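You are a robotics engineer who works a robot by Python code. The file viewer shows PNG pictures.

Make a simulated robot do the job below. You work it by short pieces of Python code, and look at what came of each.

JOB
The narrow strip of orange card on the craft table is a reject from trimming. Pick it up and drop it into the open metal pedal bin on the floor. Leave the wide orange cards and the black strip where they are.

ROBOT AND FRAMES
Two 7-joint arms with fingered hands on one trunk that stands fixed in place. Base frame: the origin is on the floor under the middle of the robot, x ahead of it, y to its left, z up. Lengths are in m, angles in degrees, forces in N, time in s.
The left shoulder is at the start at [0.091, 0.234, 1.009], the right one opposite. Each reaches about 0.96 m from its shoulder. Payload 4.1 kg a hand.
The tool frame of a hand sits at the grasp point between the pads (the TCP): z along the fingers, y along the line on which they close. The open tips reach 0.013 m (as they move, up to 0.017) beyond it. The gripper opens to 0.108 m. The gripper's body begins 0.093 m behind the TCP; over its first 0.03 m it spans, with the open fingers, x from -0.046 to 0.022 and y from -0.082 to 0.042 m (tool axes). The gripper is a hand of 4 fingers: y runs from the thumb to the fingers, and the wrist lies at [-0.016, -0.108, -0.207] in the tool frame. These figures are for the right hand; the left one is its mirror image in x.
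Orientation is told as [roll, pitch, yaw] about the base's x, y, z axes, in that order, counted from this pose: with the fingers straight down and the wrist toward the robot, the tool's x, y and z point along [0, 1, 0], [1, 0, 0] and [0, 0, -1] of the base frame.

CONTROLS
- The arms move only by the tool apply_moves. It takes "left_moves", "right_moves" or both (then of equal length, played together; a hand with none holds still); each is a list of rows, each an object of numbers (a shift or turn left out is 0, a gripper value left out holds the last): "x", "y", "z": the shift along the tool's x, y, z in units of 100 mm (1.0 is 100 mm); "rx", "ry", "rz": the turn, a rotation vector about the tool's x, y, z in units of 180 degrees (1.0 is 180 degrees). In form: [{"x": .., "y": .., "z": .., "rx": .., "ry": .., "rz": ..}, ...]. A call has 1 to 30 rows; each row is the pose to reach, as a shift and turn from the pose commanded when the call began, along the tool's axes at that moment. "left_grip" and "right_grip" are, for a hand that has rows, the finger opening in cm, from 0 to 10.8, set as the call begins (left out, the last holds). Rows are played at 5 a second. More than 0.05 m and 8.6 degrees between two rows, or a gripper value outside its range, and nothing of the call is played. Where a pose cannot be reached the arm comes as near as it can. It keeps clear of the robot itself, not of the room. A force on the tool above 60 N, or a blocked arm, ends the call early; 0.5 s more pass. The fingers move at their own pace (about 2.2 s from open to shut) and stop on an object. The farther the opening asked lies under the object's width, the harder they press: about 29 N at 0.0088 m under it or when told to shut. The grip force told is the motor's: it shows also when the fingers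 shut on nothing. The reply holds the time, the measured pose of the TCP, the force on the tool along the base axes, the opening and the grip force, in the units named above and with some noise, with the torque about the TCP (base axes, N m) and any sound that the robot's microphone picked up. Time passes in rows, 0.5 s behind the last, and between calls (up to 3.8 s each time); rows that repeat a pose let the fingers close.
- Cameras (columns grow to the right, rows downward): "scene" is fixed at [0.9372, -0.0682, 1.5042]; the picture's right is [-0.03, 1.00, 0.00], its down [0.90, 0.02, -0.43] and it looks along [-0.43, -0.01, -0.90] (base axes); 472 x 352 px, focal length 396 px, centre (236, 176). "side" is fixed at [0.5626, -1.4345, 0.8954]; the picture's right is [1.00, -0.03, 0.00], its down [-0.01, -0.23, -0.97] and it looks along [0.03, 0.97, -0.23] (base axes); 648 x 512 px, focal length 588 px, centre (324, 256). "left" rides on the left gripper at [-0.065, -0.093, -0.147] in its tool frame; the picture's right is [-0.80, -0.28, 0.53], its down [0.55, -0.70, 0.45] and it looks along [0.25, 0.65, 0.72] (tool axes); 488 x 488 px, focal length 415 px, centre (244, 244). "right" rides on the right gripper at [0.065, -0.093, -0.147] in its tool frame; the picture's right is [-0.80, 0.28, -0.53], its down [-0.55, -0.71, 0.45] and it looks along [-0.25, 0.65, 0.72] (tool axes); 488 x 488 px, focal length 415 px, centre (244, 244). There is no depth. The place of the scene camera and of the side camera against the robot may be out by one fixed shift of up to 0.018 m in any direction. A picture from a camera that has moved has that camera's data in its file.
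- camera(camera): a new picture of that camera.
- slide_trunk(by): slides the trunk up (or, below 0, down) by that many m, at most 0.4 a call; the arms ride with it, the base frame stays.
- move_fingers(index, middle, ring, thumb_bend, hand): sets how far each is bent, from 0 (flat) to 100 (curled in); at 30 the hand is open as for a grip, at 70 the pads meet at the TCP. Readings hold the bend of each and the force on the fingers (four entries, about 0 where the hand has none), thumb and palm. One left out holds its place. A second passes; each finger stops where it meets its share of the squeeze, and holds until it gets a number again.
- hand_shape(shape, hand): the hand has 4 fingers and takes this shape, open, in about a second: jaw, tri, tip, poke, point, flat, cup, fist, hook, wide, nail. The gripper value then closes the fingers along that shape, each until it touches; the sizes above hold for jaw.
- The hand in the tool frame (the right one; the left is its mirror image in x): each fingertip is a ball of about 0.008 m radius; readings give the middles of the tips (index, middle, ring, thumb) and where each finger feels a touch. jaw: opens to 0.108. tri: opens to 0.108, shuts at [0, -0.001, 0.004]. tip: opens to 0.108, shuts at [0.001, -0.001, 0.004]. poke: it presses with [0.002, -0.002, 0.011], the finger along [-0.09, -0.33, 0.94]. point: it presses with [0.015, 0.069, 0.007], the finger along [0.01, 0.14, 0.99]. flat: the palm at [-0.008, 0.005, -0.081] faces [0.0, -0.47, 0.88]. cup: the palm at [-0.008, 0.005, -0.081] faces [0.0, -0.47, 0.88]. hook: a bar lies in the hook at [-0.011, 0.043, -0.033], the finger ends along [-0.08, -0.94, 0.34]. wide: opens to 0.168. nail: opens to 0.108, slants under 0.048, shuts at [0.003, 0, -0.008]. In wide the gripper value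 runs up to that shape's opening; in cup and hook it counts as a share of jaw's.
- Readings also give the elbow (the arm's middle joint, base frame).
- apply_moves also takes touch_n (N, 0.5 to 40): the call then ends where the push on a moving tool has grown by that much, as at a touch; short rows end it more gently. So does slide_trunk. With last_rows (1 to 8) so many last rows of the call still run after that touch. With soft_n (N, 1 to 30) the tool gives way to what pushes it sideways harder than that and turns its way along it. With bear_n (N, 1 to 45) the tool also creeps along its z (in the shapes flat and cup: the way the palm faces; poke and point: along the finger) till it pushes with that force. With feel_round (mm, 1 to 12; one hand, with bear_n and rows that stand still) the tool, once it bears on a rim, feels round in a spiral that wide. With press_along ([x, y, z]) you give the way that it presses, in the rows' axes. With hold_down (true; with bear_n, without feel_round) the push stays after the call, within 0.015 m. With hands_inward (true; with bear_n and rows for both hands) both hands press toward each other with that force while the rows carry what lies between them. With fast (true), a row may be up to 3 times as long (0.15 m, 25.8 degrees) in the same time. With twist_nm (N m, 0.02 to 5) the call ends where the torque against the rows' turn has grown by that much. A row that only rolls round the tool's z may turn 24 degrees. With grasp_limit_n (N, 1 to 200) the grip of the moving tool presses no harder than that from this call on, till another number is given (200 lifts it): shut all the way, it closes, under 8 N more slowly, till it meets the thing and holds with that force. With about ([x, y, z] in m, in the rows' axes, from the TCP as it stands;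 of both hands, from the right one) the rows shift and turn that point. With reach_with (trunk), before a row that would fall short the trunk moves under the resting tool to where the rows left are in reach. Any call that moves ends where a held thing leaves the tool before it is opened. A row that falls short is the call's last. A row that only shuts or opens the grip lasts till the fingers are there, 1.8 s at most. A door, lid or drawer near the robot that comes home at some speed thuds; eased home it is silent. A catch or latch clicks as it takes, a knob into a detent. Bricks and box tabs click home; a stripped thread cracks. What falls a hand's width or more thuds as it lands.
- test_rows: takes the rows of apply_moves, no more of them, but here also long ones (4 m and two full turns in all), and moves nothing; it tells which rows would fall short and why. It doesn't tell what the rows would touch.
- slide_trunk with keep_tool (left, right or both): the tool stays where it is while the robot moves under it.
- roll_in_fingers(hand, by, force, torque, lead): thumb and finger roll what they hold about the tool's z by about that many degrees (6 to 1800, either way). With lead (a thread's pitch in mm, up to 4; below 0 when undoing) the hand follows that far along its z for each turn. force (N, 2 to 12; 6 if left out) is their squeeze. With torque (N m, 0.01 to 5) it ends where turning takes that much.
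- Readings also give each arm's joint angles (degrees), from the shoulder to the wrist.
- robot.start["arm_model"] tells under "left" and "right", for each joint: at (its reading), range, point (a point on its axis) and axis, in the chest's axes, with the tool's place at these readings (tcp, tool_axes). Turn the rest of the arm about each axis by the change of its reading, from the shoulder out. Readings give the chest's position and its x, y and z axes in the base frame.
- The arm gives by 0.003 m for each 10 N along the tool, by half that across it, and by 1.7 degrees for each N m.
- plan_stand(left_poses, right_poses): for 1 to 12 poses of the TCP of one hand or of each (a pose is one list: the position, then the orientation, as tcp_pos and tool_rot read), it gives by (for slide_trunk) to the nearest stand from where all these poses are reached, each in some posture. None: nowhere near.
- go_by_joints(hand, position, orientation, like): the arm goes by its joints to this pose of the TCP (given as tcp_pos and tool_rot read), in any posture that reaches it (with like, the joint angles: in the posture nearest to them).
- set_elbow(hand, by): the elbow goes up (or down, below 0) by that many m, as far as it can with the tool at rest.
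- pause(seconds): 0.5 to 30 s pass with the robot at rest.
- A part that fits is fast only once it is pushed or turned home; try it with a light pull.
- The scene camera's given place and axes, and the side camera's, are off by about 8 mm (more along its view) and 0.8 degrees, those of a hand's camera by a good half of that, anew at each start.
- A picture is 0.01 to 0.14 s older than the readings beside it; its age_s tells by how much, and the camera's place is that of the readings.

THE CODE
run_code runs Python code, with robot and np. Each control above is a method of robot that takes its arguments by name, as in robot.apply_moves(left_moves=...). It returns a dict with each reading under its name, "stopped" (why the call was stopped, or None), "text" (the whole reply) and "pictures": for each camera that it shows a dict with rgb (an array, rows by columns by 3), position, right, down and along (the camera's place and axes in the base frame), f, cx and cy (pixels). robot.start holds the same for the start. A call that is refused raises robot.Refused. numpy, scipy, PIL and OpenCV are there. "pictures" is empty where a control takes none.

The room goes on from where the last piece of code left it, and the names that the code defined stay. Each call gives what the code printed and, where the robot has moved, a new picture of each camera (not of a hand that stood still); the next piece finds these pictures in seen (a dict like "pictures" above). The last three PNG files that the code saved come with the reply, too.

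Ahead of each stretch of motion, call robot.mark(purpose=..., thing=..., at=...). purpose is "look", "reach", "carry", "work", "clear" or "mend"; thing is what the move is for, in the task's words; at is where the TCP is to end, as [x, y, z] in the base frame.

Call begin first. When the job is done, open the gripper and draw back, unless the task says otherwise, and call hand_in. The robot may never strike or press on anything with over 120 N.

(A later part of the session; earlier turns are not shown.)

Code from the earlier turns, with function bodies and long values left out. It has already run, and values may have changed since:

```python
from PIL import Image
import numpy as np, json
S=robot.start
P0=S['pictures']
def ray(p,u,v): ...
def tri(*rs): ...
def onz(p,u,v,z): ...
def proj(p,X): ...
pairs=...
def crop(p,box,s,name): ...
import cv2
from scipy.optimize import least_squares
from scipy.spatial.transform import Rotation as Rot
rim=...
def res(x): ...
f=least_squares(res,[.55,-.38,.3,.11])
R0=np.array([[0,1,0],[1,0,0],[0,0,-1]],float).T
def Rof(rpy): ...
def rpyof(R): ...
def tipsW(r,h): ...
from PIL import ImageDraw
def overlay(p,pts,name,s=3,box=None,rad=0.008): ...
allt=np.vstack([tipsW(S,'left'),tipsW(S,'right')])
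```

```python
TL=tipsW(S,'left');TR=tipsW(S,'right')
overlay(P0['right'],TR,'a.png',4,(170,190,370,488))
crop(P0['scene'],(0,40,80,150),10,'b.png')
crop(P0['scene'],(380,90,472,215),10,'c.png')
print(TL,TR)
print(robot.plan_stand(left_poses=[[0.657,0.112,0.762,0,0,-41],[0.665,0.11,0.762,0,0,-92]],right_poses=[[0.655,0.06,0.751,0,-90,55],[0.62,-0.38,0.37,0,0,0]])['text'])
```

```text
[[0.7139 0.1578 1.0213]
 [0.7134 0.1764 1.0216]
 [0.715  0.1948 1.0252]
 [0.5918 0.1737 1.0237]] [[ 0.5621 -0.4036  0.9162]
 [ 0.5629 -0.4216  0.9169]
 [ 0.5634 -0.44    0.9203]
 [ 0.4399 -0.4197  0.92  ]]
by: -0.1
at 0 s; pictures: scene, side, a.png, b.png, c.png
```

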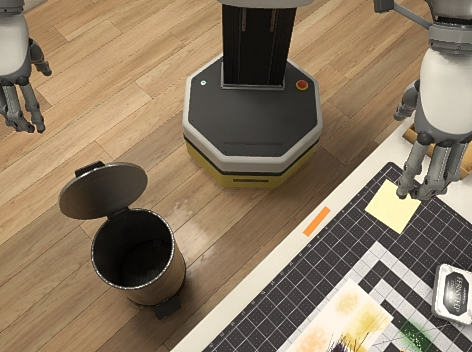

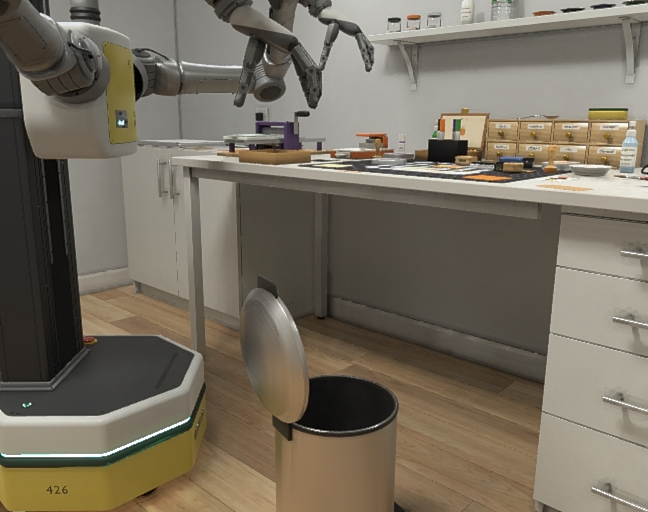

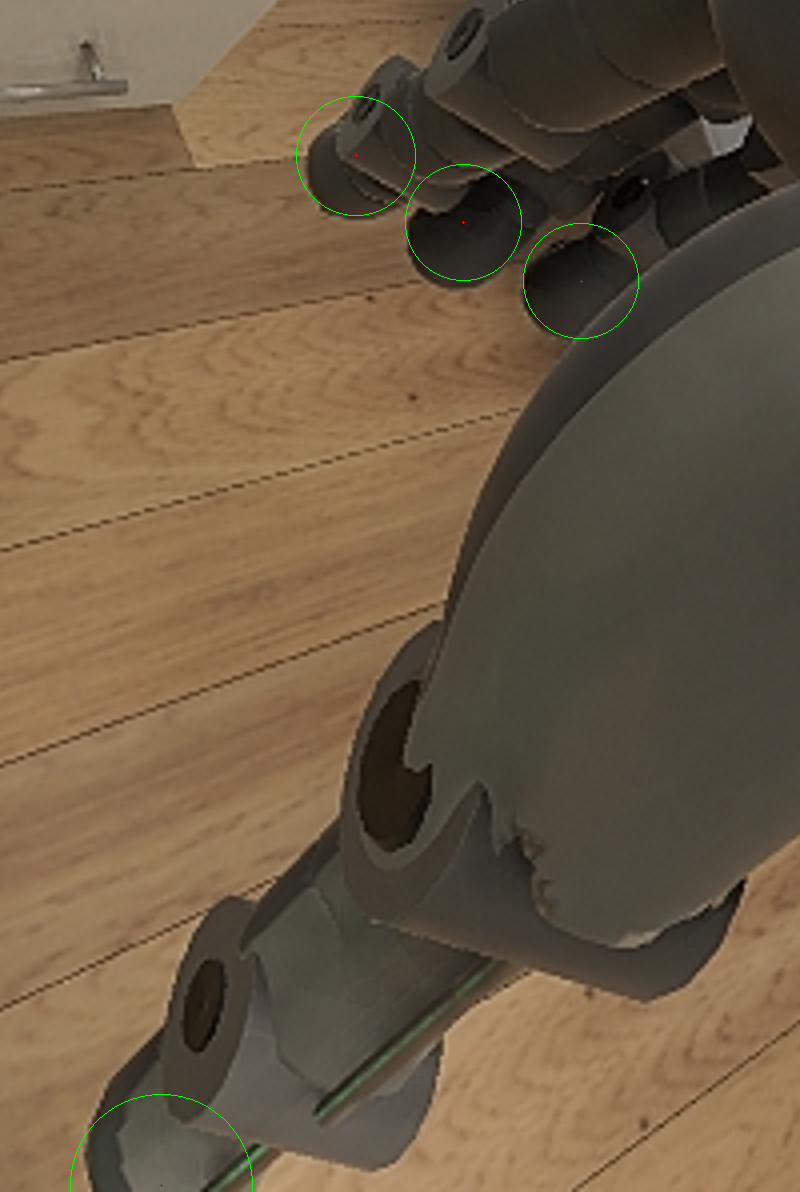

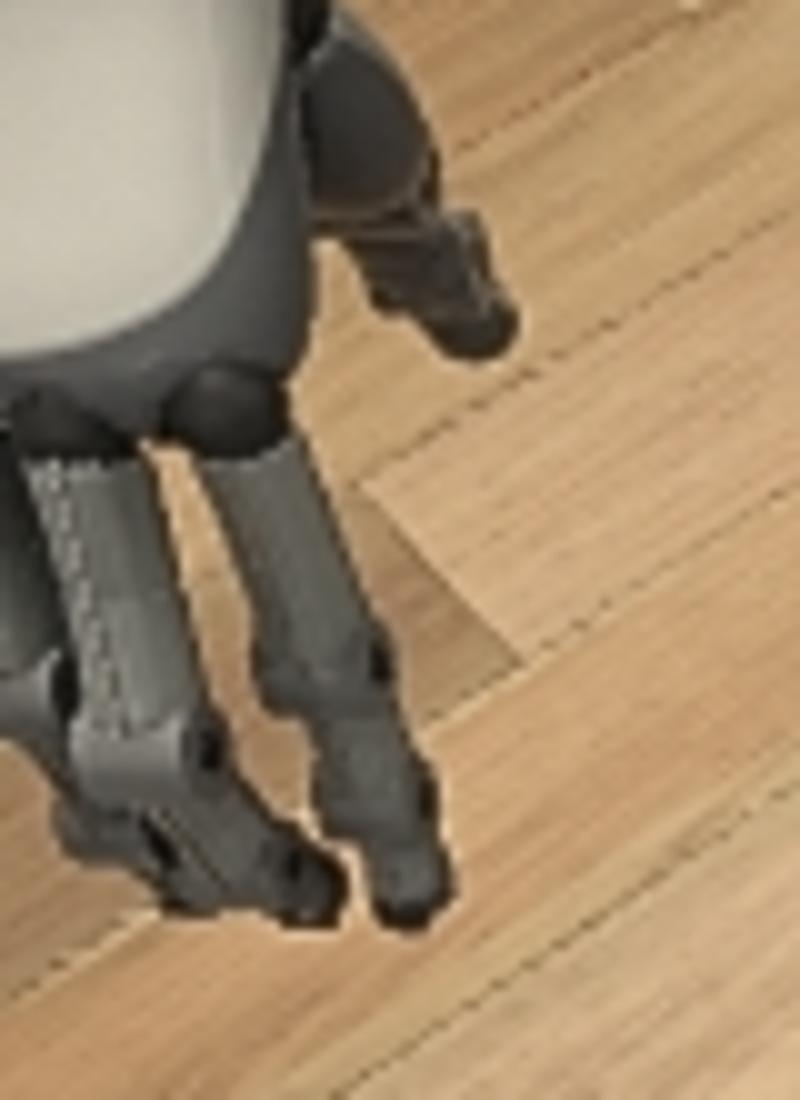

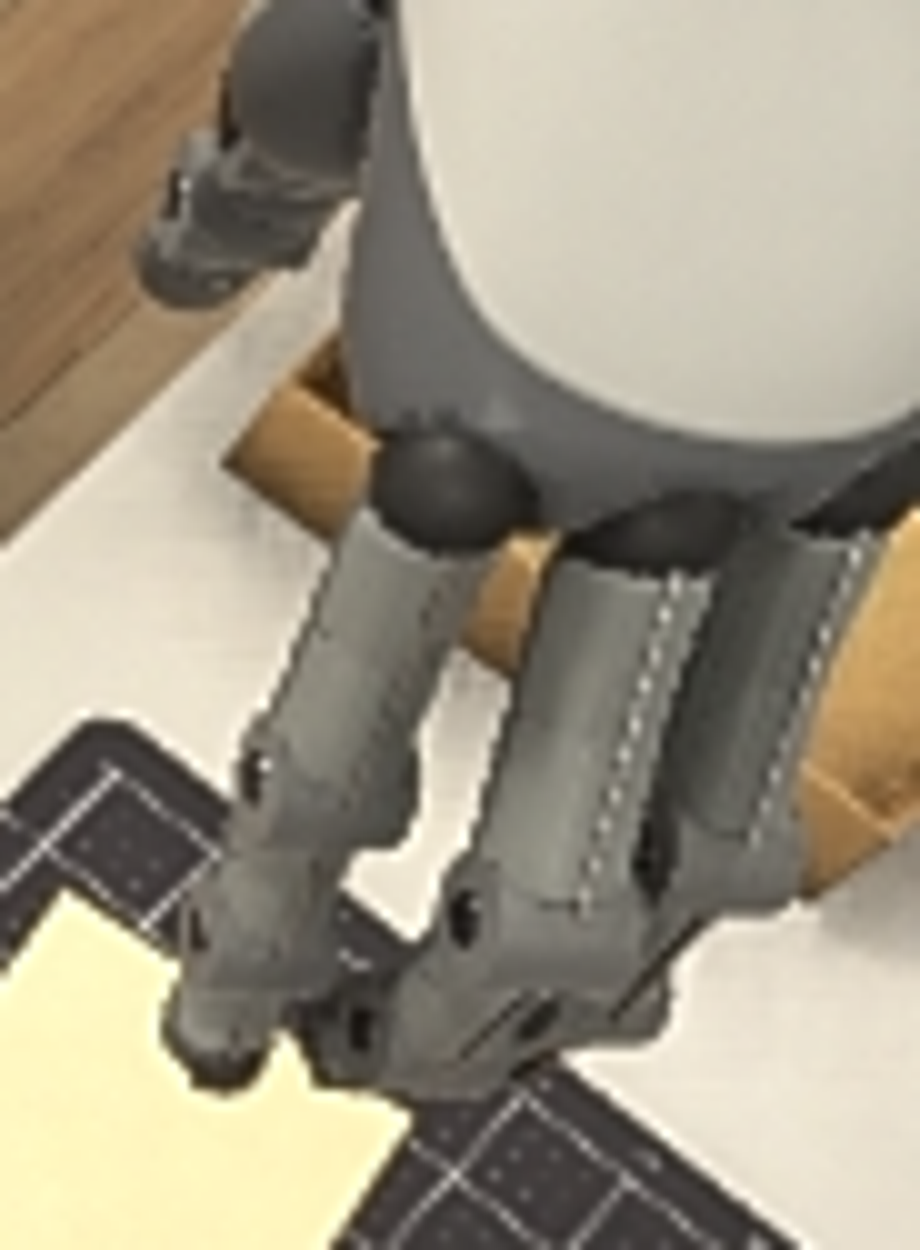

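```python
def corr(p,x):
    # x: shift (cam axes), rotvec (cam axes)
    C=np.array([p['right'],p['down'],p['along']]).T
    U,_,Vt=np.linalg.svd(C);C=U@Vt
    C2=C@Rot.from_rotvec(x[3:6]).as_matrix()
    q=dict(p);q['position']=np.array(p['position'])+C@x[:3];q['right'],q['down'],q['along']=C2.T
    return q
known=[('scene',TR[0],(41,128.5)),('scene',TR[1],(30.5,128.5)),('scene',TR[3],(47,71.5)),('scene',TL[0],(402,193.5)),('scene',TL[1],(415,193)),('scene',TL[3],(399.5,115.5)),
('side',TR[3],(220+113/6,20+493/6)),('side',TR[1],(220+553/6,20+505/6)),('side',TL[0],(220+891/6,20+290/6)),('side',TL[3],(220+603/6,20+285/6)),
('left',TL[0],(130+378/4,170+214/4)),('left',TL[1],(130+275/4,170+288/4)),('left',TL[2],(130+157/4,170+337/4)),
('right',TR[0],(170+355/4,190+170/4)),('right',TR[1],(170+457/4,190+237/4)),('right',TR[2],(170+575/4,190+287/4))]
flat={'s1':{'scene':(280+546/12,180+312/12),'left':(400+492/9,300+997/9)},'s2':{'scene':(280+612/12,180+364/12),'left':(400+334/9,300+953/9)},
's3':{'scene':(280+338/12,180+688/12),'left':(400+452/9,300+224/9)},'s4':{'scene':(280+272/12,180+631/12),'left':(400+600/9,300+243/9)},
'y1':{'scene':(1094/3,629/3),'left':(1110/3,1320/3)},'y2':{'scene':(1200/3,702/3),'left':(881/3,1254/3),'side':(290+63,140+25.5)},'w1':{'scene':(1050/3,835/3),'left':(1040/3,890/3)},'g':{'scene':(1130/3,724/3),'left':(985/3,1148/3),'side':(290+75,140+27)},
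'o1':{'left':(1383/3,324/3),'side':(1390/3,533/3)},'lo':{'right':(727/3,77/3),'side':(1745/3,573/3)}}
del flat['lo']
free={'t1':{'scene':(226/3,513/3),'side':(826/3,853/3),'right':(372/3,1350/3)},'t2':{'scene':(305/3,484/3),'side':(778/3,826/3),'right':(128/3,1380/3)},
'h1':{'scene':(325/3,655/3),'side':(876/3,1272/3),'right':(203/3,1328/3)},'h2':{'scene':(385/3,625/3),'side':(820/3,1245/3),'right':(48/3,1345/3)}}
cams=['scene','side','left','right']
edgepts={'scene':[(510,1055),(840,732),(1215,367)],'left':[(1368,1460),(1412,1250),(1462,1000)],'right':[(200,5),(700,117),(1160,220)],'side':[(513,472),(1000,516),(1940,597)]}
def unpack(x):
    return {c:corr(P0[c],x[6*i:6*i+6]) for i,c in enumerate(cams)}
def res(x):
    Q=unpack(x);r=[]
    for i,c in enumerate(cams):
        sp,sr=(0.010,0.6) if i<2 else (0.003,0.35)
        r+=list(x[6*i:6*i+3]/sp)+list(x[6*i+3:6*i+6]/np.radians(sr))
    for c,X,uv in known: r+=list((proj(Q[c],X)-uv)/(1.0 if c in('scene','side') else 2.5))
    zt=x[24];k=31
    for n,o in flat.items():
        X=[x[k],x[k+1],zt+(0 if n[0]=='s' else 0.002)];k+=2
        for c,uv in o.items(): r+=list((proj(Q[c],X)-uv)/(0.6 if c!='side' else 1.5))
    for n,o in free.items():
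        X=x[k:k+3];k+=3
        for c,uv in o.items(): r+=list((proj(Q[c],X)-uv)/2.5)
    for c,pts in rim.items():
        for u,v in pts:
            X=onz(Q[c],u/3,v/3,x[27]);r.append((np.hypot(X[0]-x[25],X[1]-x[26])-x[28])/0.004)
    a,d=x[29],x[30];nn=np.array([np.cos(a),np.sin(a),0]);tt=np.array([np.sin(a),-np.cos(a),0])
    E=nn*d+[0,0,zt]
    for c,pts in edgepts.items():
        p1,p2=proj(Q[c],E+tt*0.35),proj(Q[c],E+tt*0.75);e=(p2-p1)/np.linalg.norm(p2-p1)
        for u,v in pts:
            w=np.array([u,v])/3-p1;r.append((e[0]*w[1]-e[1]*w[0])/1.2)
    return np.array(r)
x0=np.r_[np.zeros(24),0.75,.62,-.377,.345,.12,np.radians(45),0.527]
for n,o in flat.items(): x0=np.r_[x0,onz(P0['left'],*o['left'],.75)[:2]]
for n,o in free.items(): x0=np.r_[x0,tri(*[ray(P0[c],*uv) for c,uv in o.items()])[0]]
F=least_squares(res,x0,loss='soft_l1');x=F.x
print('cost',F.cost,np.round(F.fun,1))
CAL={c:x[6*i:6*i+6].copy() for i,c in enumerate(cams)}
for c in cams: print(c,CAL[c][:3],np.degrees(CAL[c][3:]))
print('zt',x[24],'bin',x[25:29],'edge',np.degrees(x[29]),x[30])
print(x[31:31+2*len(flat)].reshape(-1,2));print(x[31+2*len(flat):].reshape(-1,3))
cov=np.linalg.inv(F.jac.T@F.jac);print(np.sqrt(np.diag(cov))[24:35])
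Q0=unpack(x)
nn=np.array([np.cos(x[29]),np.sin(x[29])]);dE=x[30]
print('corner n',x[31:39].reshape(-1,2)@nn-dE)
for cam,pts in {'scene':[(606,1055),(877,780),(1160,492)],'left':[(1200,1460),(1335,900),(1460,430)]}.items():
    print(cam,'mat n',[round(onz(Q0[cam],u/3,v/3,x[24]+.002)[:2]@nn-dE,4) for u,v in pts])
```

```text
cost 34.794367538746364 [-0.3 -1.1  0.3 -0.4  2.1  0.1 -0.7 -0.2 -0.2  0.  -0.2 -0.1  0.3  0.5
 -2.7 -1.3  0.3 -0.2 -0.  -0.2 -3.5  1.1  0.1  1.8  0.2  0.3 -0.1  0.2
 -0.5  0.  -0.1 -0.9  0.7 -0.6  0.1  0.3 -0.4 -0.   0.  -0.   0.1 -1.5
  0.9 -1.2  0.1 -0.3  0.  -0.2  0.1  0.1 -0.3  0.4 -0.1 -0.1 -0.6  0.5
 -0.   0.1 -0.   0.   0.1  0.2  0.1  0.   0.4 -0.4  0.1 -0.2  0.1  0.1
  0.1  0.   0.2  0.8  0.2  0.2  0.1  0.5  0.2  0.3  0.9  0.6 -0.3  0.3
 -0.1  0.3 -0.7 -0.1 -0.4 -0.1 -2.6  0.6 -0.1 -0.2 -1.4  0.4 -0.1 -0.
 -0.2  0.1 -0.  -0.1  0.9 -0.7 -0.7  0.3  0.4 -0.3  0.2  0.1  0.8 -0.2
 -0.1  0.6  0.7  0.6  1.5 -0.4  0.1  1.5  0.1  0.1  0.1 -0.8 -0.7 -0.1
  0.1  0.2 -0.1 -0.4  0.8  0.9 -0.7  0.3  0.7  1.1  0.1 -0.4  0.5 -0.
 -0.6 -0.3 -0.3 -0.3 -0.6 -1.  -1.9  0.6  0.3 -0.6  7.4  2.4 -2.2 -0.4
 -0.  -0.3]
scene [-0.0027 -0.0109  0.0027] [-0.2263  1.2382  0.0543]
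side [-0.0072 -0.0022 -0.0024] [ 0.0129 -0.1499 -0.041 ]
left [ 0.001   0.0014 -0.008 ] [-0.4403  0.0945 -0.0761]
right [-0.0001 -0.0007 -0.0104] [0.3819 0.0517 0.6231]
zt 0.7544427128827217 bin [ 0.612  -0.3609  0.3395  0.1229] edge 44.94427480374754 0.5199282229353214
[[ 0.6308  0.1214]
 [ 0.6402  0.132 ]
 [ 0.6971  0.0822]
 [ 0.6882  0.0715]
 [ 0.6387  0.2004]
 [ 0.6882  0.2643]
 [ 0.7766  0.1548]
 [ 0.7034  0.2148]
 [ 0.9117 -0.0719]]
[[ 0.4969 -0.4616  0.6156]
 [ 0.4617 -0.3961  0.613 ]
 [ 0.5262 -0.4472  0.3431]
 [ 0.4917 -0.3889  0.3313]]
[0.0025 0.0028 0.0029 0.0045 0.0012 0.0061 0.0031 0.0016 0.0013 0.0016
 0.0013]
corner n [0.0123 0.0265 0.0316 0.0177]
scene mat n [np.float64(0.0398), np.float64(0.0404), np.float64(0.0408)]
left mat n [np.float64(0.0396), np.float64(0.0408), np.float64(0.0383)]
at 0 s; pictures: none, as the robot has not moved
```

```python
from scipy.spatial.transform import Slerp
def rows_from(p0,Ra,poses):
    out=[]
    for p,R in poses:
        d=Ra.T@(np.array(p)-p0)*10;rv=Rot.from_matrix(Ra.T@R).as_rotvec()/np.pi
        out.append(dict(x=float(d[0]),y=float(d[1]),z=float(d[2]),rx=float(rv[0]),ry=float(rv[1]),rz=float(rv[2])))
    return out
def line(p0,Ra,p1,Rb,n,ease=False):
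    sl=Slerp([0,1],Rot.from_matrix([Ra,Rb]));out=[]
    for i in range(1,n+1):
        s=i/n
        if ease: s=0.5*s+0.5*(3*s*s-2*s**3)
        out.append((np.array(p0)+(np.array(p1)-p0)*s,sl(s).as_matrix()))
    return out
pL=np.array(S['left_tcp_pos']);RL=Rof(S['left_tool_rot']);pR=np.array(S['right_tcp_pos']);RR=Rof(S['right_tool_rot'])
Lp=line(pL,RL,[0.65,0.114,0.81],Rof([0,0,-41]),8)
Lp+=line(*Lp[-1],[0.65,0.114,0.765],Rof([0,0,-41]),2)
Lp+=line(*Lp[-1],[0.65,0.112,0.765],Rof([0,0,-95]),8)
print(robot.test_rows(left_moves=rows_from(pL,RL,Lp))['text'])
for hd,pt in [(45,-90),(55,-90),(55,-80),(70,-85)]:
    Rg=Rof([0,pt,hd]);g=np.array([0.645,0.063,0.753])
    Rp=line(pR,RR,g-0.08*Rg[:,2],Rg,15)
    Rp+=line(*Rp[-1],g,Rg,3)
    print(hd,pt,Rg[:,1],Rg[:,2],robot.test_rows(right_moves=rows_from(pR,RR,Rp))['text'])
```

```text
every row is in reach
left fingertips at the last pose, as now bent (base frame): [[0.636, 0.051, 0.762], [0.655, 0.05, 0.762], [0.673, 0.047, 0.766], [0.663, 0.171, 0.764]]
45 -90 [0. 0. 1.] [ 0.7071  0.7071 -0.    ] every row is in reach
right fingertips at the last pose, as now bent (base frame): [[0.64, 0.073, 0.816], [0.653, 0.06, 0.817], [0.663, 0.044, 0.817], [0.65, 0.06, 0.694]]
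55 -90 [-0.  0.  1.] [ 0.5736  0.8192 -0.    ] every row is in reach
right fingertips at the last pose, as now bent (base frame): [[0.638, 0.072, 0.816], [0.654, 0.062, 0.817], [0.666, 0.048, 0.817], [0.651, 0.062, 0.694]]
55 -80 [0.0996 0.1422 0.9848] [ 0.5649  0.8067 -0.1736] every row is in reach
right fingertips at the last pose, as now bent (base frame): [[0.644, 0.081, 0.814], [0.66, 0.07, 0.815], [0.672, 0.057, 0.816], [0.644, 0.053, 0.694]]
70 -85 [0.0298 0.0819 0.9962] [ 0.3407  0.9361 -0.0872] every row is in reach
right fingertips at the last pose, as now bent (base frame): [[0.638, 0.076, 0.815], [0.656, 0.069, 0.816], [0.671, 0.06, 0.816], [0.649, 0.058, 0.694]]
at 0 s; pictures: scene, side
```

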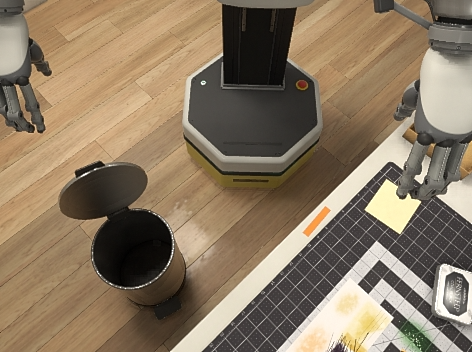

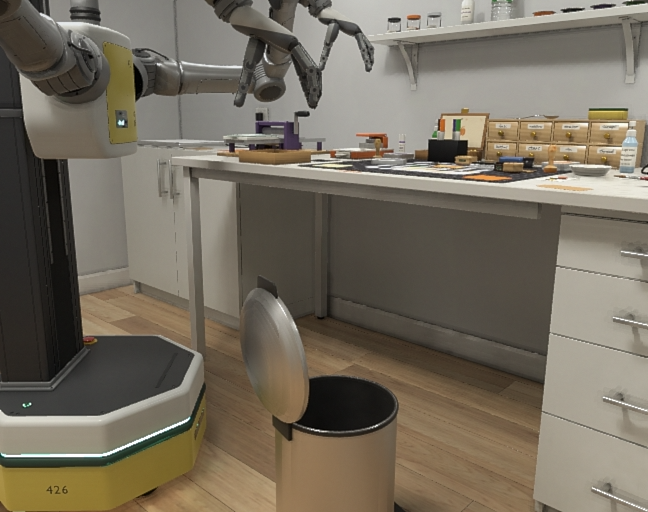

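```python
AM=S['arm_model']
def fk(h,q,r=S):
    m=AM[h];C=np.array(r['chest axes']).T;c0=np.array(r['chest position'])
    R=np.eye(3);t=np.zeros(3);pts=[]
    for i in range(7):
        p=np.array(m['point'][i]);a=np.array(m['axis'][i]);a=a/np.linalg.norm(a)
        pts.append(c0+C@(R@p+t))
        Ri=Rot.from_rotvec(a*np.radians(q[i]-m['at'][i])).as_matrix()
        t=t+R@(p-Ri@p);R=R@Ri
    return c0+C@(R@np.array(m['tcp'])+t),C@R@np.array(m['tool_axes']).T,np.array(pts)
def ik(h,q0,p,R,r=S):
    rg=np.array(AM[h]['range'])
    def f(q):
        a,b,_=fk(h,q,r);return np.r_[(a-p)*1000,Rot.from_matrix(b@R.T).as_rotvec()*200,(q-q0)*0.02]
    s=least_squares(f,np.clip(q0,rg[:,0]+1.1,rg[:,1]-1.1),bounds=(rg[:,0]+1,rg[:,1]-1));return s.x,np.abs(s.fun[:6]).max()
def follow(h,q,path,r=S,every=3):
    for i,(p,R) in enumerate(path):
        q,e=ik(h,np.array(q,float),np.array(p),R,r)
        if i%every==0 or i==len(path)-1:
            pts=fk(h,q,r)[2];print(i,np.round(q),round(e,1),'elb',pts[3],'wr',pts[5])
    return q
print(fk('left',S['left_joint angles'])[:2])
follow('left',S['left_joint angles'],Lp)
Rg=Rof([0,-85,55]);Rp=line(pR,RR,g-0.08*Rg[:,2],Rg,15);Rp+=line(*Rp[-1],g,Rg,3)
qg=follow('right',S['right_joint angles'],Rp)
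for n,(u,v) in {'diecut base L':(655,465),'diecut base R':(990,462),'diecut front':(800,470),'tray':(825,494),'trayL':(718,488)}.items(): print(n,onz(Q0['side'],u/3,v/3,0.754))
crop(P0['side'],(160,95,420,185),6,'a.png')
```

```text
(array([0.6499, 0.1671, 1.0271]), array([[-0.0004,  1.    ,  0.0014],
       [ 1.    ,  0.0004,  0.0006],
       [ 0.0006,  0.0014, -1.    ]]))
0 [  73.   46.  -32.  113.   60. -109.   59.] 0.0 elb [0.4268 0.4201 0.9852] wr [0.5461 0.1854 1.2054]
3 [ 63.  45. -34. 116.  59. -97.  46.] 0.0 elb [0.41   0.4337 0.928 ] wr [0.5556 0.1931 1.1246]
6 [ 56.  44. -36. 116.  59. -86.  31.] 0.0 elb [0.3915 0.4381 0.8796] wr [0.5721 0.1971 1.0438]
9 [ 50.  42. -40. 114.  55. -78.  24.] 0.0 elb [0.3728 0.4379 0.8407] wr [0.5789 0.1972 0.9719]
12 [ 52.  43. -38. 108.  71. -75.  -0.] 0.0 elb [0.3791 0.4402 0.8555] wr [0.6121 0.2159 0.9719]
15 [ 55.  42. -36. 100.  86. -80. -25.] 0.0 elb [0.3939 0.427  0.8684] wr [0.6499 0.2219 0.9719]
17 [ 58.  40. -36.  93.  93. -85. -40.] 0.0 elb [0.4068 0.4112 0.8772] wr [0.6755 0.2184 0.9719]
0 [  14.   97.    4.  117.  -95.   64. -148.] 0.0 elb [ 0.1234 -0.6158  1.0491] wr [ 0.3825 -0.4165  1.1058]
3 [  12.   84.    3.  127. -111.   51. -142.] 0.0 elb [ 0.1375 -0.6165  0.9623] wr [ 0.3636 -0.3816  1.0261]
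6 [  11.   66.   -3.  130. -129.   37. -144.] 0.0 elb [ 0.154  -0.5856  0.8486] wr [ 0.3667 -0.3432  0.9323]
9 [  12.   54.  -16.  123. -141.   13. -152.] 0.0 elb [ 0.1709 -0.5377  0.7722] wr [ 0.3938 -0.2961  0.8316]
12 [  19.   44.  -32.  108. -153.  -15. -152.] 0.0 elb [ 0.2178 -0.4836  0.7338] wr [ 0.4441 -0.2364  0.732 ]
15 [  27.   32.  -38.   90. -163.  -34. -151.] 0.0 elb [ 0.2726 -0.4067  0.7087] wr [ 0.5041 -0.1664  0.6678]
17 [  32.   26.  -40.   81. -163.  -35. -152.] 0.0 elb [ 0.3058 -0.3645  0.7109] wr [ 0.5346 -0.1229  0.6632]
diecut base L [0.2176 0.8173 0.754 ]
diecut base R [0.6405 0.866  0.754 ]
diecut front [0.406  0.7198 0.754 ]
tray [0.4554 0.3613 0.754 ]
trayL [0.3388 0.4422 0.754 ]
at 0 s; pictures: a.png
```

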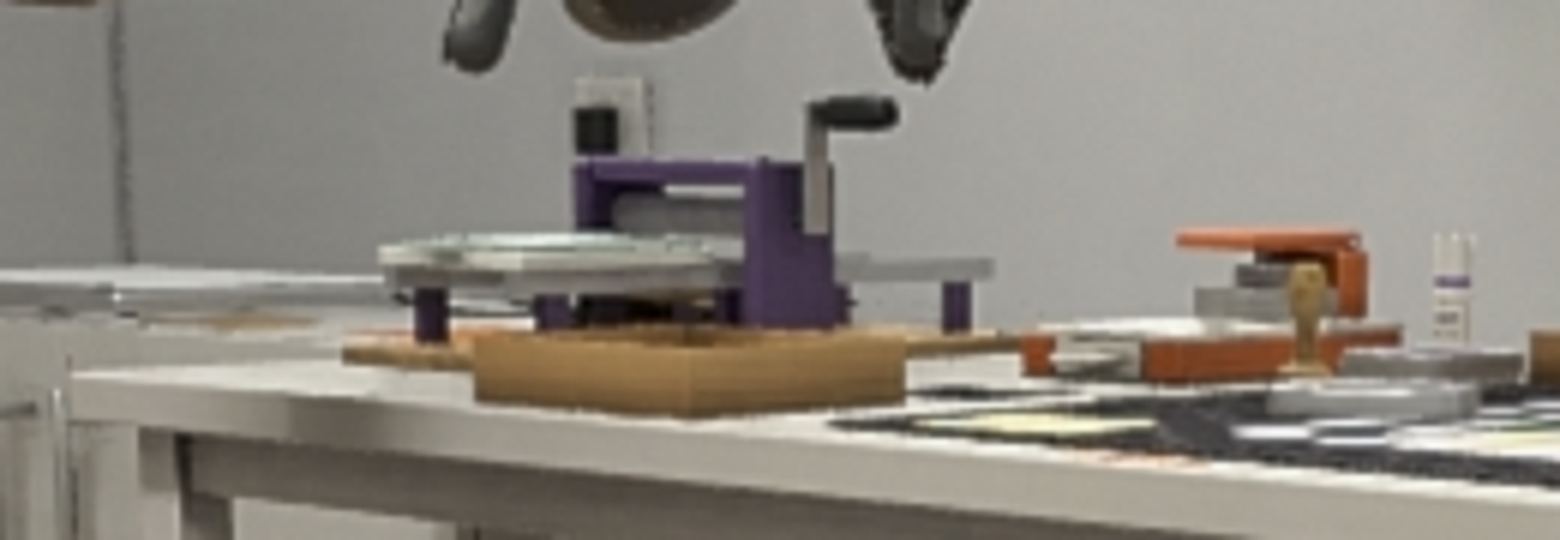

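```python
def ik_elb(h,q0,p,R,ez,r=S):
    rg=np.array(AM[h]['range'])
    def f(q):
        a,b,pts=fk(h,q,r);return np.r_[(a-p)*1000,Rot.from_matrix(b@R.T).as_rotvec()*200,(pts[3][2]-ez)*300,(q-q0)*0.005]
    s=least_squares(f,np.clip(q0,rg[:,0]+1.1,rg[:,1]-1.1),bounds=(rg[:,0]+1,rg[:,1]-1));return s.x,np.abs(s.fun[:7]).max()
H1=np.array([0.649,0.115,0.86]);RH=Rof([0,0,-41])
qlike,e=ik_elb('left',np.array(S['left_joint angles'],float),H1,RH,1.06);print(qlike,e,fk('left',qlike)[2][3])
path=line(H1,RH,[0.649,0.115,0.765],RH,4);path+=line(*path[-1],[0.65,0.112,0.765],Rof([0,0,-95]),8)
follow('left',qlike,path)
q0=np.array(S['left_joint angles'])
for s in np.linspace(0,1,6):
    a,b,pts=fk('left',q0+(qlike-q0)*s);print(a,rpyof(b),pts[3])
```

```text
[ 83.0202  62.2934 -73.2973 116.1015  75.0782 -55.2204  37.1436] 0.0019598664245501496 [0.3821 0.4807 1.06  ]
0 [ 81.  62. -74. 116.  72. -54.  38.] 0.0 elb [0.3834 0.4815 1.0464] wr [0.5779 0.1982 1.0431]
3 [ 74.  59. -77. 115.  62. -50.  41.] 0.0 elb [0.3859 0.4811 1.0028] wr [0.5779 0.1982 0.9719]
6 [ 76.  59. -75. 110.  85. -46.   7.] 0.0 elb [0.3898 0.4764 1.0121] wr [0.6114 0.2165 0.9719]
9 [ 75.  55. -69. 100. 104. -54. -27.] 0.0 elb [0.4026 0.4595 1.    ] wr [0.6497 0.2222 0.9719]
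11 [ 74.  51. -65.  93. 112. -64. -45.] 0.0 elb [0.4147 0.4412 0.9909] wr [0.6755 0.2184 0.9719]
[0.6499 0.1671 1.0271] [ 0.0322 -0.0812  0.0226] [0.4306 0.4148 1.0062]
[0.6578 0.1425 1.0005] [  2.2886  -0.8077 -10.0598] [0.4233 0.4277 1.0183]
[0.6612 0.1247 0.9682] [  3.5451  -0.5117 -19.4041] [0.4149 0.4408 1.0297]
[0.6605 0.1143 0.9324] [  3.523    0.1353 -27.7936] [0.4053 0.454  1.0405]
[0.6562 0.1112 0.8956] [  2.2505   0.4783 -35.0544] [0.3943 0.4673 1.0506]
[0.649 0.115 0.86 ] [  0.0001   0.0001 -40.9999] [0.3821 0.4807 1.06  ]
at 0 s; pictures: none, as the robot has not moved
```

```python
robot.mark(purpose="reach",thing="narrow strip of orange card",at=[0.649,0.115,0.765])
r=robot.hand_shape(shape='tip',hand='left')
print(r['left_fingertips'],r['left_gripper_width'])
r=robot.go_by_joints(hand='left',position=H1.tolist(),orientation=[0,0,-41],like=[float(v) for v in qlike])
print(r['text'])
```

```text
[[-0.0005, 0.0611, 0.0034], [0.01, -0.0035, -0.0462], [0.0271, -0.0078, -0.0569], [0.0071, -0.0607, 0.0016]] 0.1023
time: 3.4
left_tcp_pos: [0.648, 0.1155, 0.8599]
left_tool_rot: [0.1, -0.2, -41.0]
left_force: [0.6, 0.6, -0.4]
left_ft_torque: [-0.02, -0.02, -0.01]
left_gripper_width: 0.1015
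left_grasp_force: 0.0
left_shape: tip
left_bend: [30.0, 93.0, 95.0, 31.0]
left_finger forces: [0.0, 0.0, 0.0, 0.0, 0.0, 0.0]
left_fingertips: [[-0.0005, 0.0611, 0.0034], [0.0104, -0.0034, -0.0511], [0.0263, -0.0065, -0.0596], [0.0071, -0.0607, 0.0016]]
left_joint angles: [80.5, 62.2, -70.3, 116.9, 73.8, -56.9, 37.1]
left_elbow: [0.3811, 0.4837, 1.0545]
right_tcp_pos: [0.5008, -0.4122, 0.9213]
right_tool_rot: [0.1, 0.2, 0.0]
right_force: [-0.3, 0.1, -0.6]
right_ft_torque: [-0.03, 0.02, -0.02]
right_gripper_width: 0.1076
right_grasp_force: 0.0
right_shape: jaw
right_bend: [30.0, 30.0, 30.0, 30.0]
right_finger forces: [0.0, 0.0, 0.1, 0.1, 0.0, 0.0]
right_fingertips: [[0.0086, 0.0615, 0.0045], [-0.0094, 0.0623, 0.0038], [-0.0278, 0.0628, 0.0004], [-0.0075, -0.0607, 0.0011]]
right_joint angles: [16.1, 99.9, 2.0, 113.6, -91.4, 69.2, -149.6]
right_elbow: [0.1203, -0.6144, 1.0703]
trunk travel left (down, up): [-0.5, 0.44]
chest position: [0.0027, -0.0013, 0.9957]
chest axes: [[1.0, 0.0, -0.0034], [0.0, 1.0, 0.0009], [0.0034, -0.0009, 1.0]]
at 3 s; pictures: scene, left, side
```

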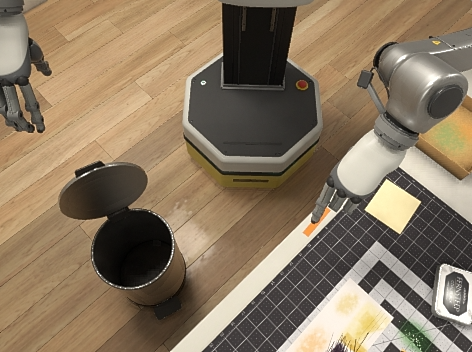

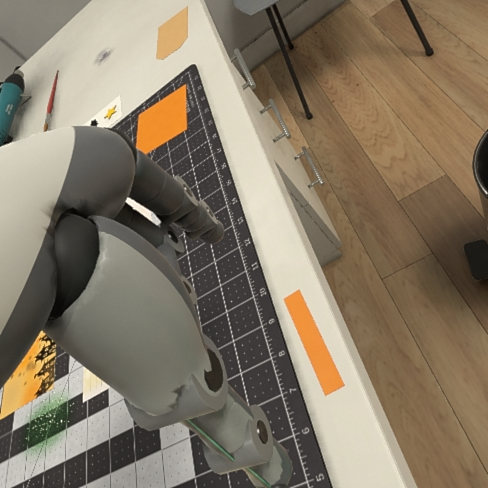

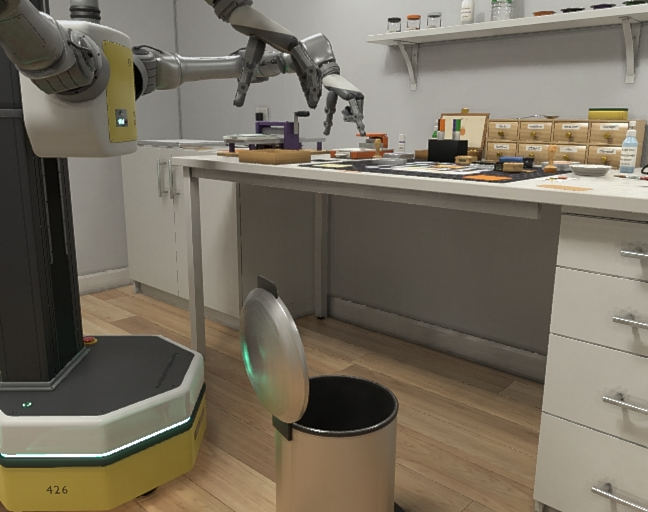

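```python
P1=dict(seen);r1=r
from scipy import ndimage as ndi
def orange_quad(p,seed,box=None):
    a=p['rgb'].astype(float);sc=(a[...,0]-a[...,2])/(a.sum(2)+1)*3
    s=4;big=cv2.resize(sc,None,fx=s,fy=s,interpolation=cv2.INTER_LINEAR)
    v=sc[int(seed[1]),int(seed[0])]
    bb=cv2.resize(a[...,2],None,fx=s,fy=s,interpolation=cv2.INTER_LINEAR)
    m=(big>0.45*v);lab,_=ndi.label(m);m=lab==lab[int(seed[1]*s),int(seed[0]*s)]
    c=max(cv2.findContours(m.astype(np.uint8),cv2.RETR_EXTERNAL,cv2.CHAIN_APPROX_NONE)[0],key=len)[:,0,:].astype(float)
    q=cv2.approxPolyN(c.astype(np.float32)[:,None,:],4)[0] if hasattr(cv2,'approxPolyN') else cv2.approxPolyDP(c.astype(np.int32),8,True)[:,0]
    q=np.array(q,float).reshape(-1,2);L=[]
    for i in range(4):
        a0,a1=q[i],q[(i+1)%4];e=(a1-a0);l=np.linalg.norm(e);e/=l;t=(c-a0)@e;d=np.abs((c-a0)@[e[1],-e[0]])
        pts=c[(t>0.15*l)&(t<0.85*l)&(d<6)];mu=pts.mean(0);n=np.linalg.svd(pts-mu)[2][1];L.append((n,n@mu))
    return np.array([(np.linalg.solve([L[i-1][0],L[i][0]],[L[i-1][1],L[i][1]])+0.5)/s for i in range(4)])
qa=orange_quad(P0['left'],(452,368));qb=orange_quad(P1['left'],(314,342));qs=orange_quad(P0['scene'],(317,221))
print(qa,qb,qs)
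def order(p,q):
    ref=np.array([[0.6308,0.1214],[0.6402,0.132],[0.6971,0.0822],[0.6882,0.0715]]);W=np.array([onz(p,*uv,.754)[:2] for uv in q]);W=W-W.mean(0)+ref.mean(0)
    return np.array([q[np.argmin(np.linalg.norm(W-a,axis=1))] for a in ref])
qa=order(P0['left'],qa);qb=order(P1['left'],qb);qs=order(P0['scene'],qs)
for cal in (np.zeros(6),CAL['left']):
    print('cal',cal)
    for i in range(4): print(tri(ray(corr(P0['left'],cal),*qa[i]),ray(corr(P1['left'],cal),*qb[i])))
overlay(P1['left'],tipsW(r1,'left'),'a.png',3)
crop(P1['left'],(270,270,370,410),8,'b.png')
```

```text
[[466.4348 327.3903]
 [454.3991 410.4623]
 [437.311  405.8995]
 [450.1407 324.6658]] [[344.7393 385.5837]
 [325.4223 395.9684]
 [283.588  299.1196]
 [299.2154 289.3971]] [[330.6218 210.4331]
 [308.3023 236.8588]
 [302.6811 232.4534]
 [325.4063 206.2706]]
cal [0. 0. 0. 0. 0. 0.]
(array([0.6356, 0.1198, 0.772 ]), [0.0022, 0.0022])
(array([0.6446, 0.1297, 0.7707]), [0.0022, 0.0022])
(array([0.6993, 0.0825, 0.769 ]), [0.002, 0.002])
(array([0.6901, 0.0728, 0.77  ]), [0.0019, 0.0019])
cal [ 0.001   0.0014 -0.008  -0.0077  0.0016 -0.0013]
(array([0.6281, 0.1212, 0.7733]), [0.0009, 0.0009])
(array([0.6365, 0.1311, 0.7738]), [0.0008, 0.0008])
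(array([0.6926, 0.0838, 0.7695]), [0.001, 0.001])
(array([0.6838, 0.0738, 0.7696]), [0.0011, 0.0011])
at 3 s; pictures: a.png, b.png
```

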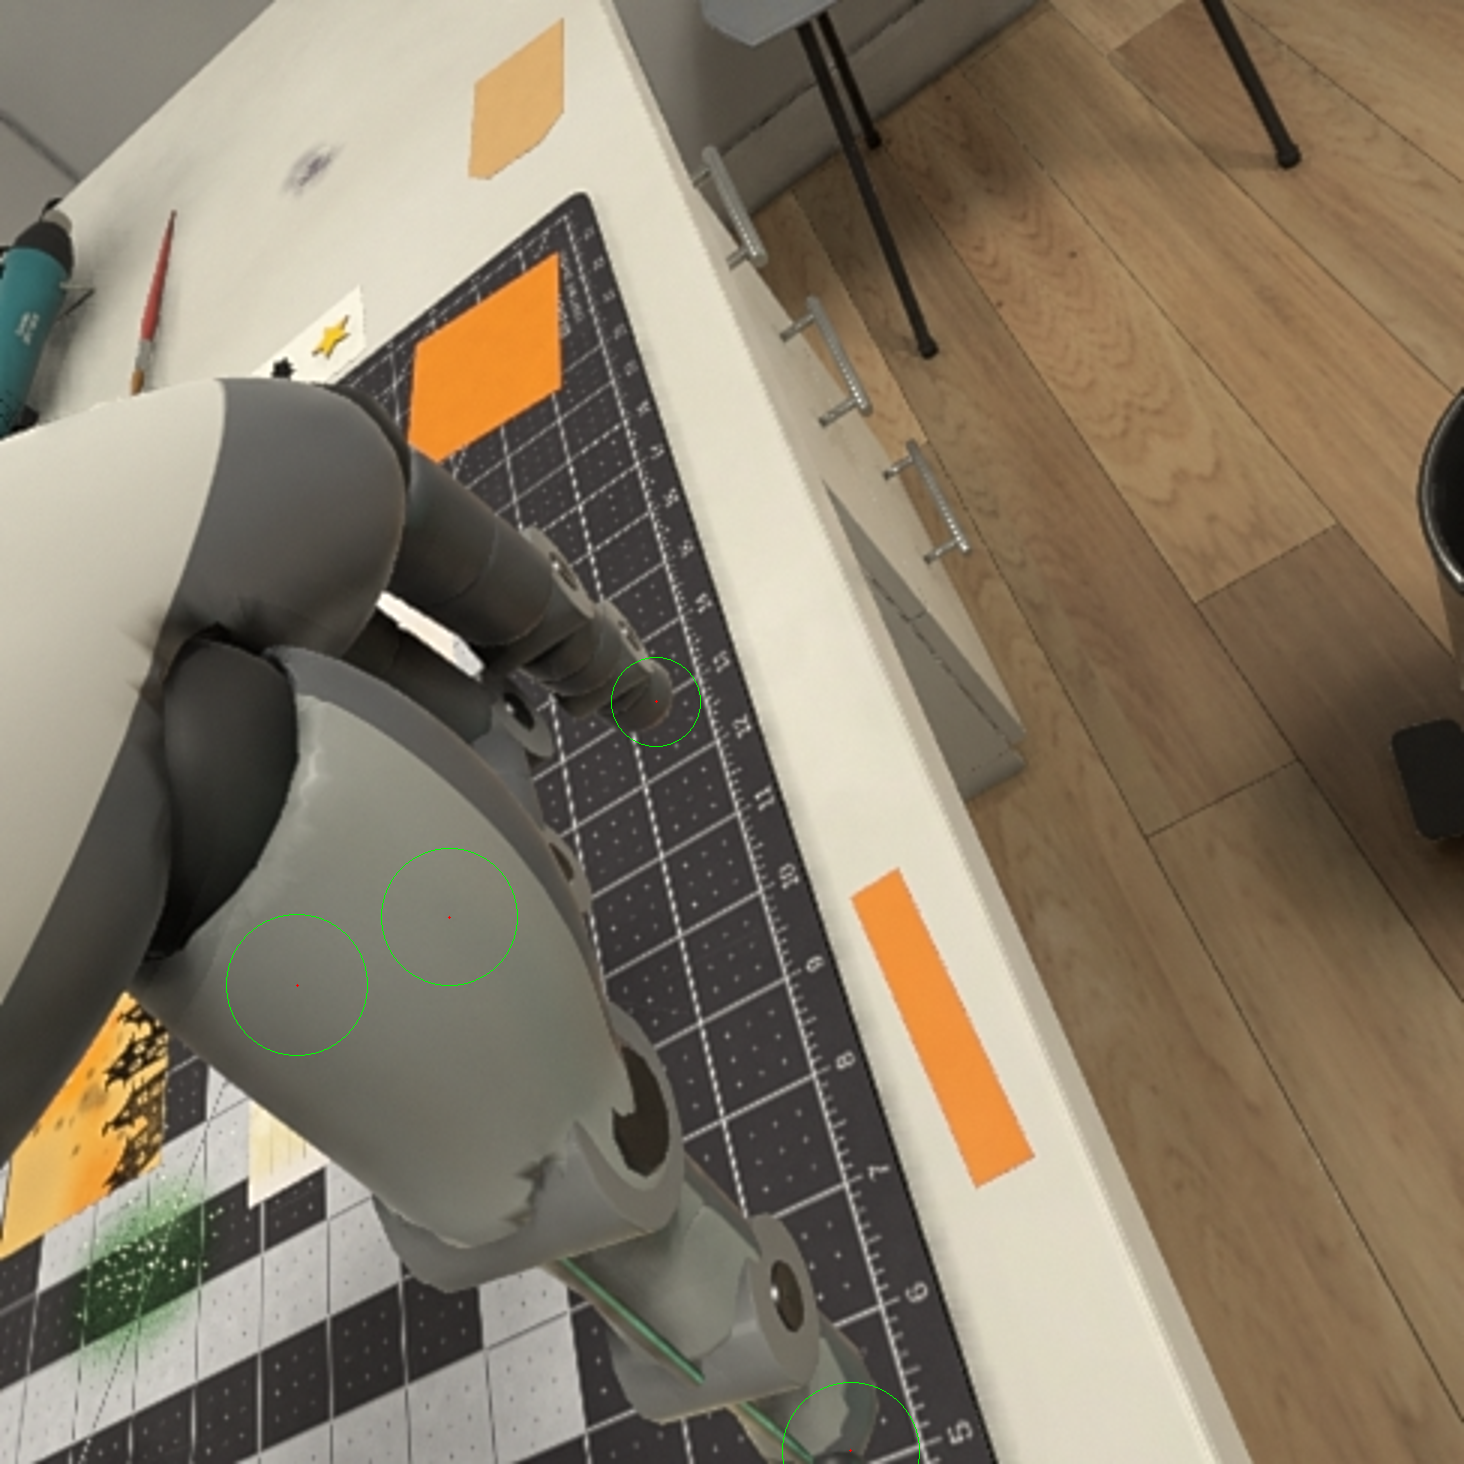

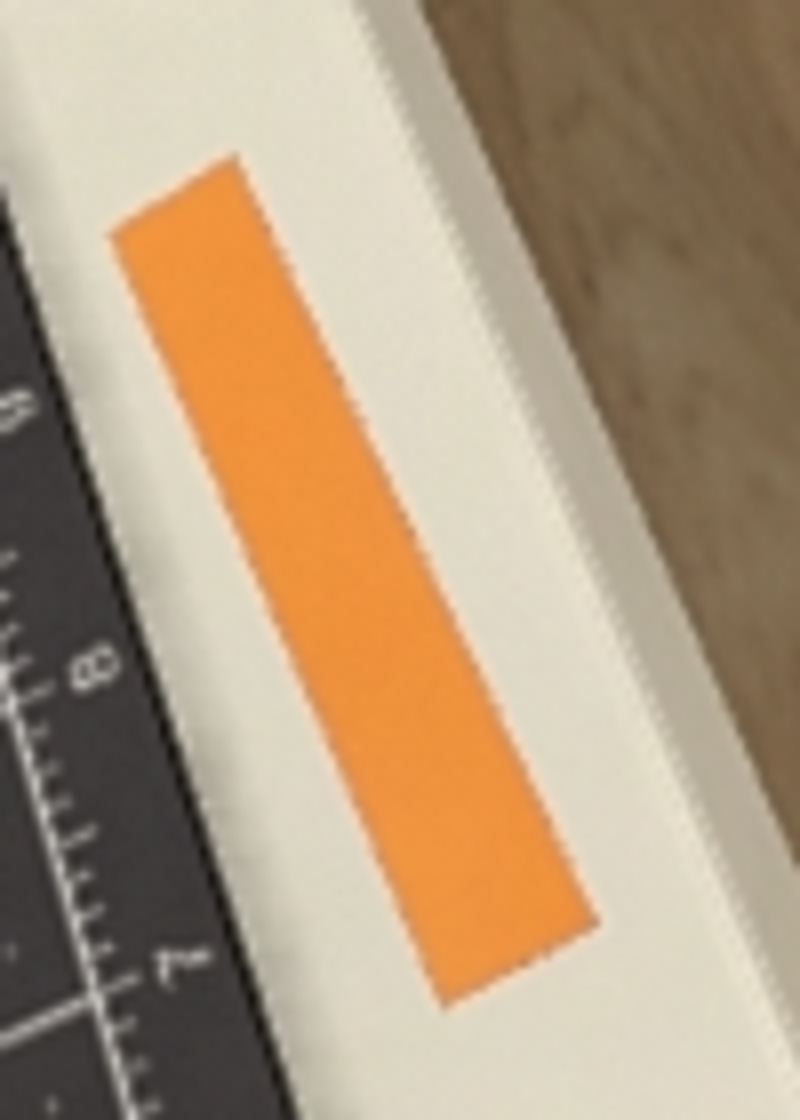

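```python
n3=np.array([np.cos(np.radians(45)),np.sin(np.radians(45)),0]);t3=np.array([n3[1],-n3[0],0])
def rect(p,z,t0=0.25,t1=0.75,n0=0.49,n1=0.74,res=0.0005):
    T,N=np.meshgrid(np.arange(t0,t1,res),np.arange(n1,n0,-res))
    X=T[...,None]*t3+N[...,None]*n3+[0,0,z]-np.array(p['position'])
    zz=X@np.array(p['along']);u=p['cx']+p['f']*(X@np.array(p['right']))/zz;v=p['cy']+p['f']*(X@np.array(p['down']))/zz
    return cv2.remap(p['rgb'],(u-0.5).astype(np.float32),(v-0.5).astype(np.float32),cv2.INTER_CUBIC)
ims=[rect(P0['left'],.76),rect(P1['left'],.76),rect(Q0['scene'],.76)]
Image.fromarray(np.vstack(ims)).save('a.png')
```

```text
at 3 s; pictures: a.png
```

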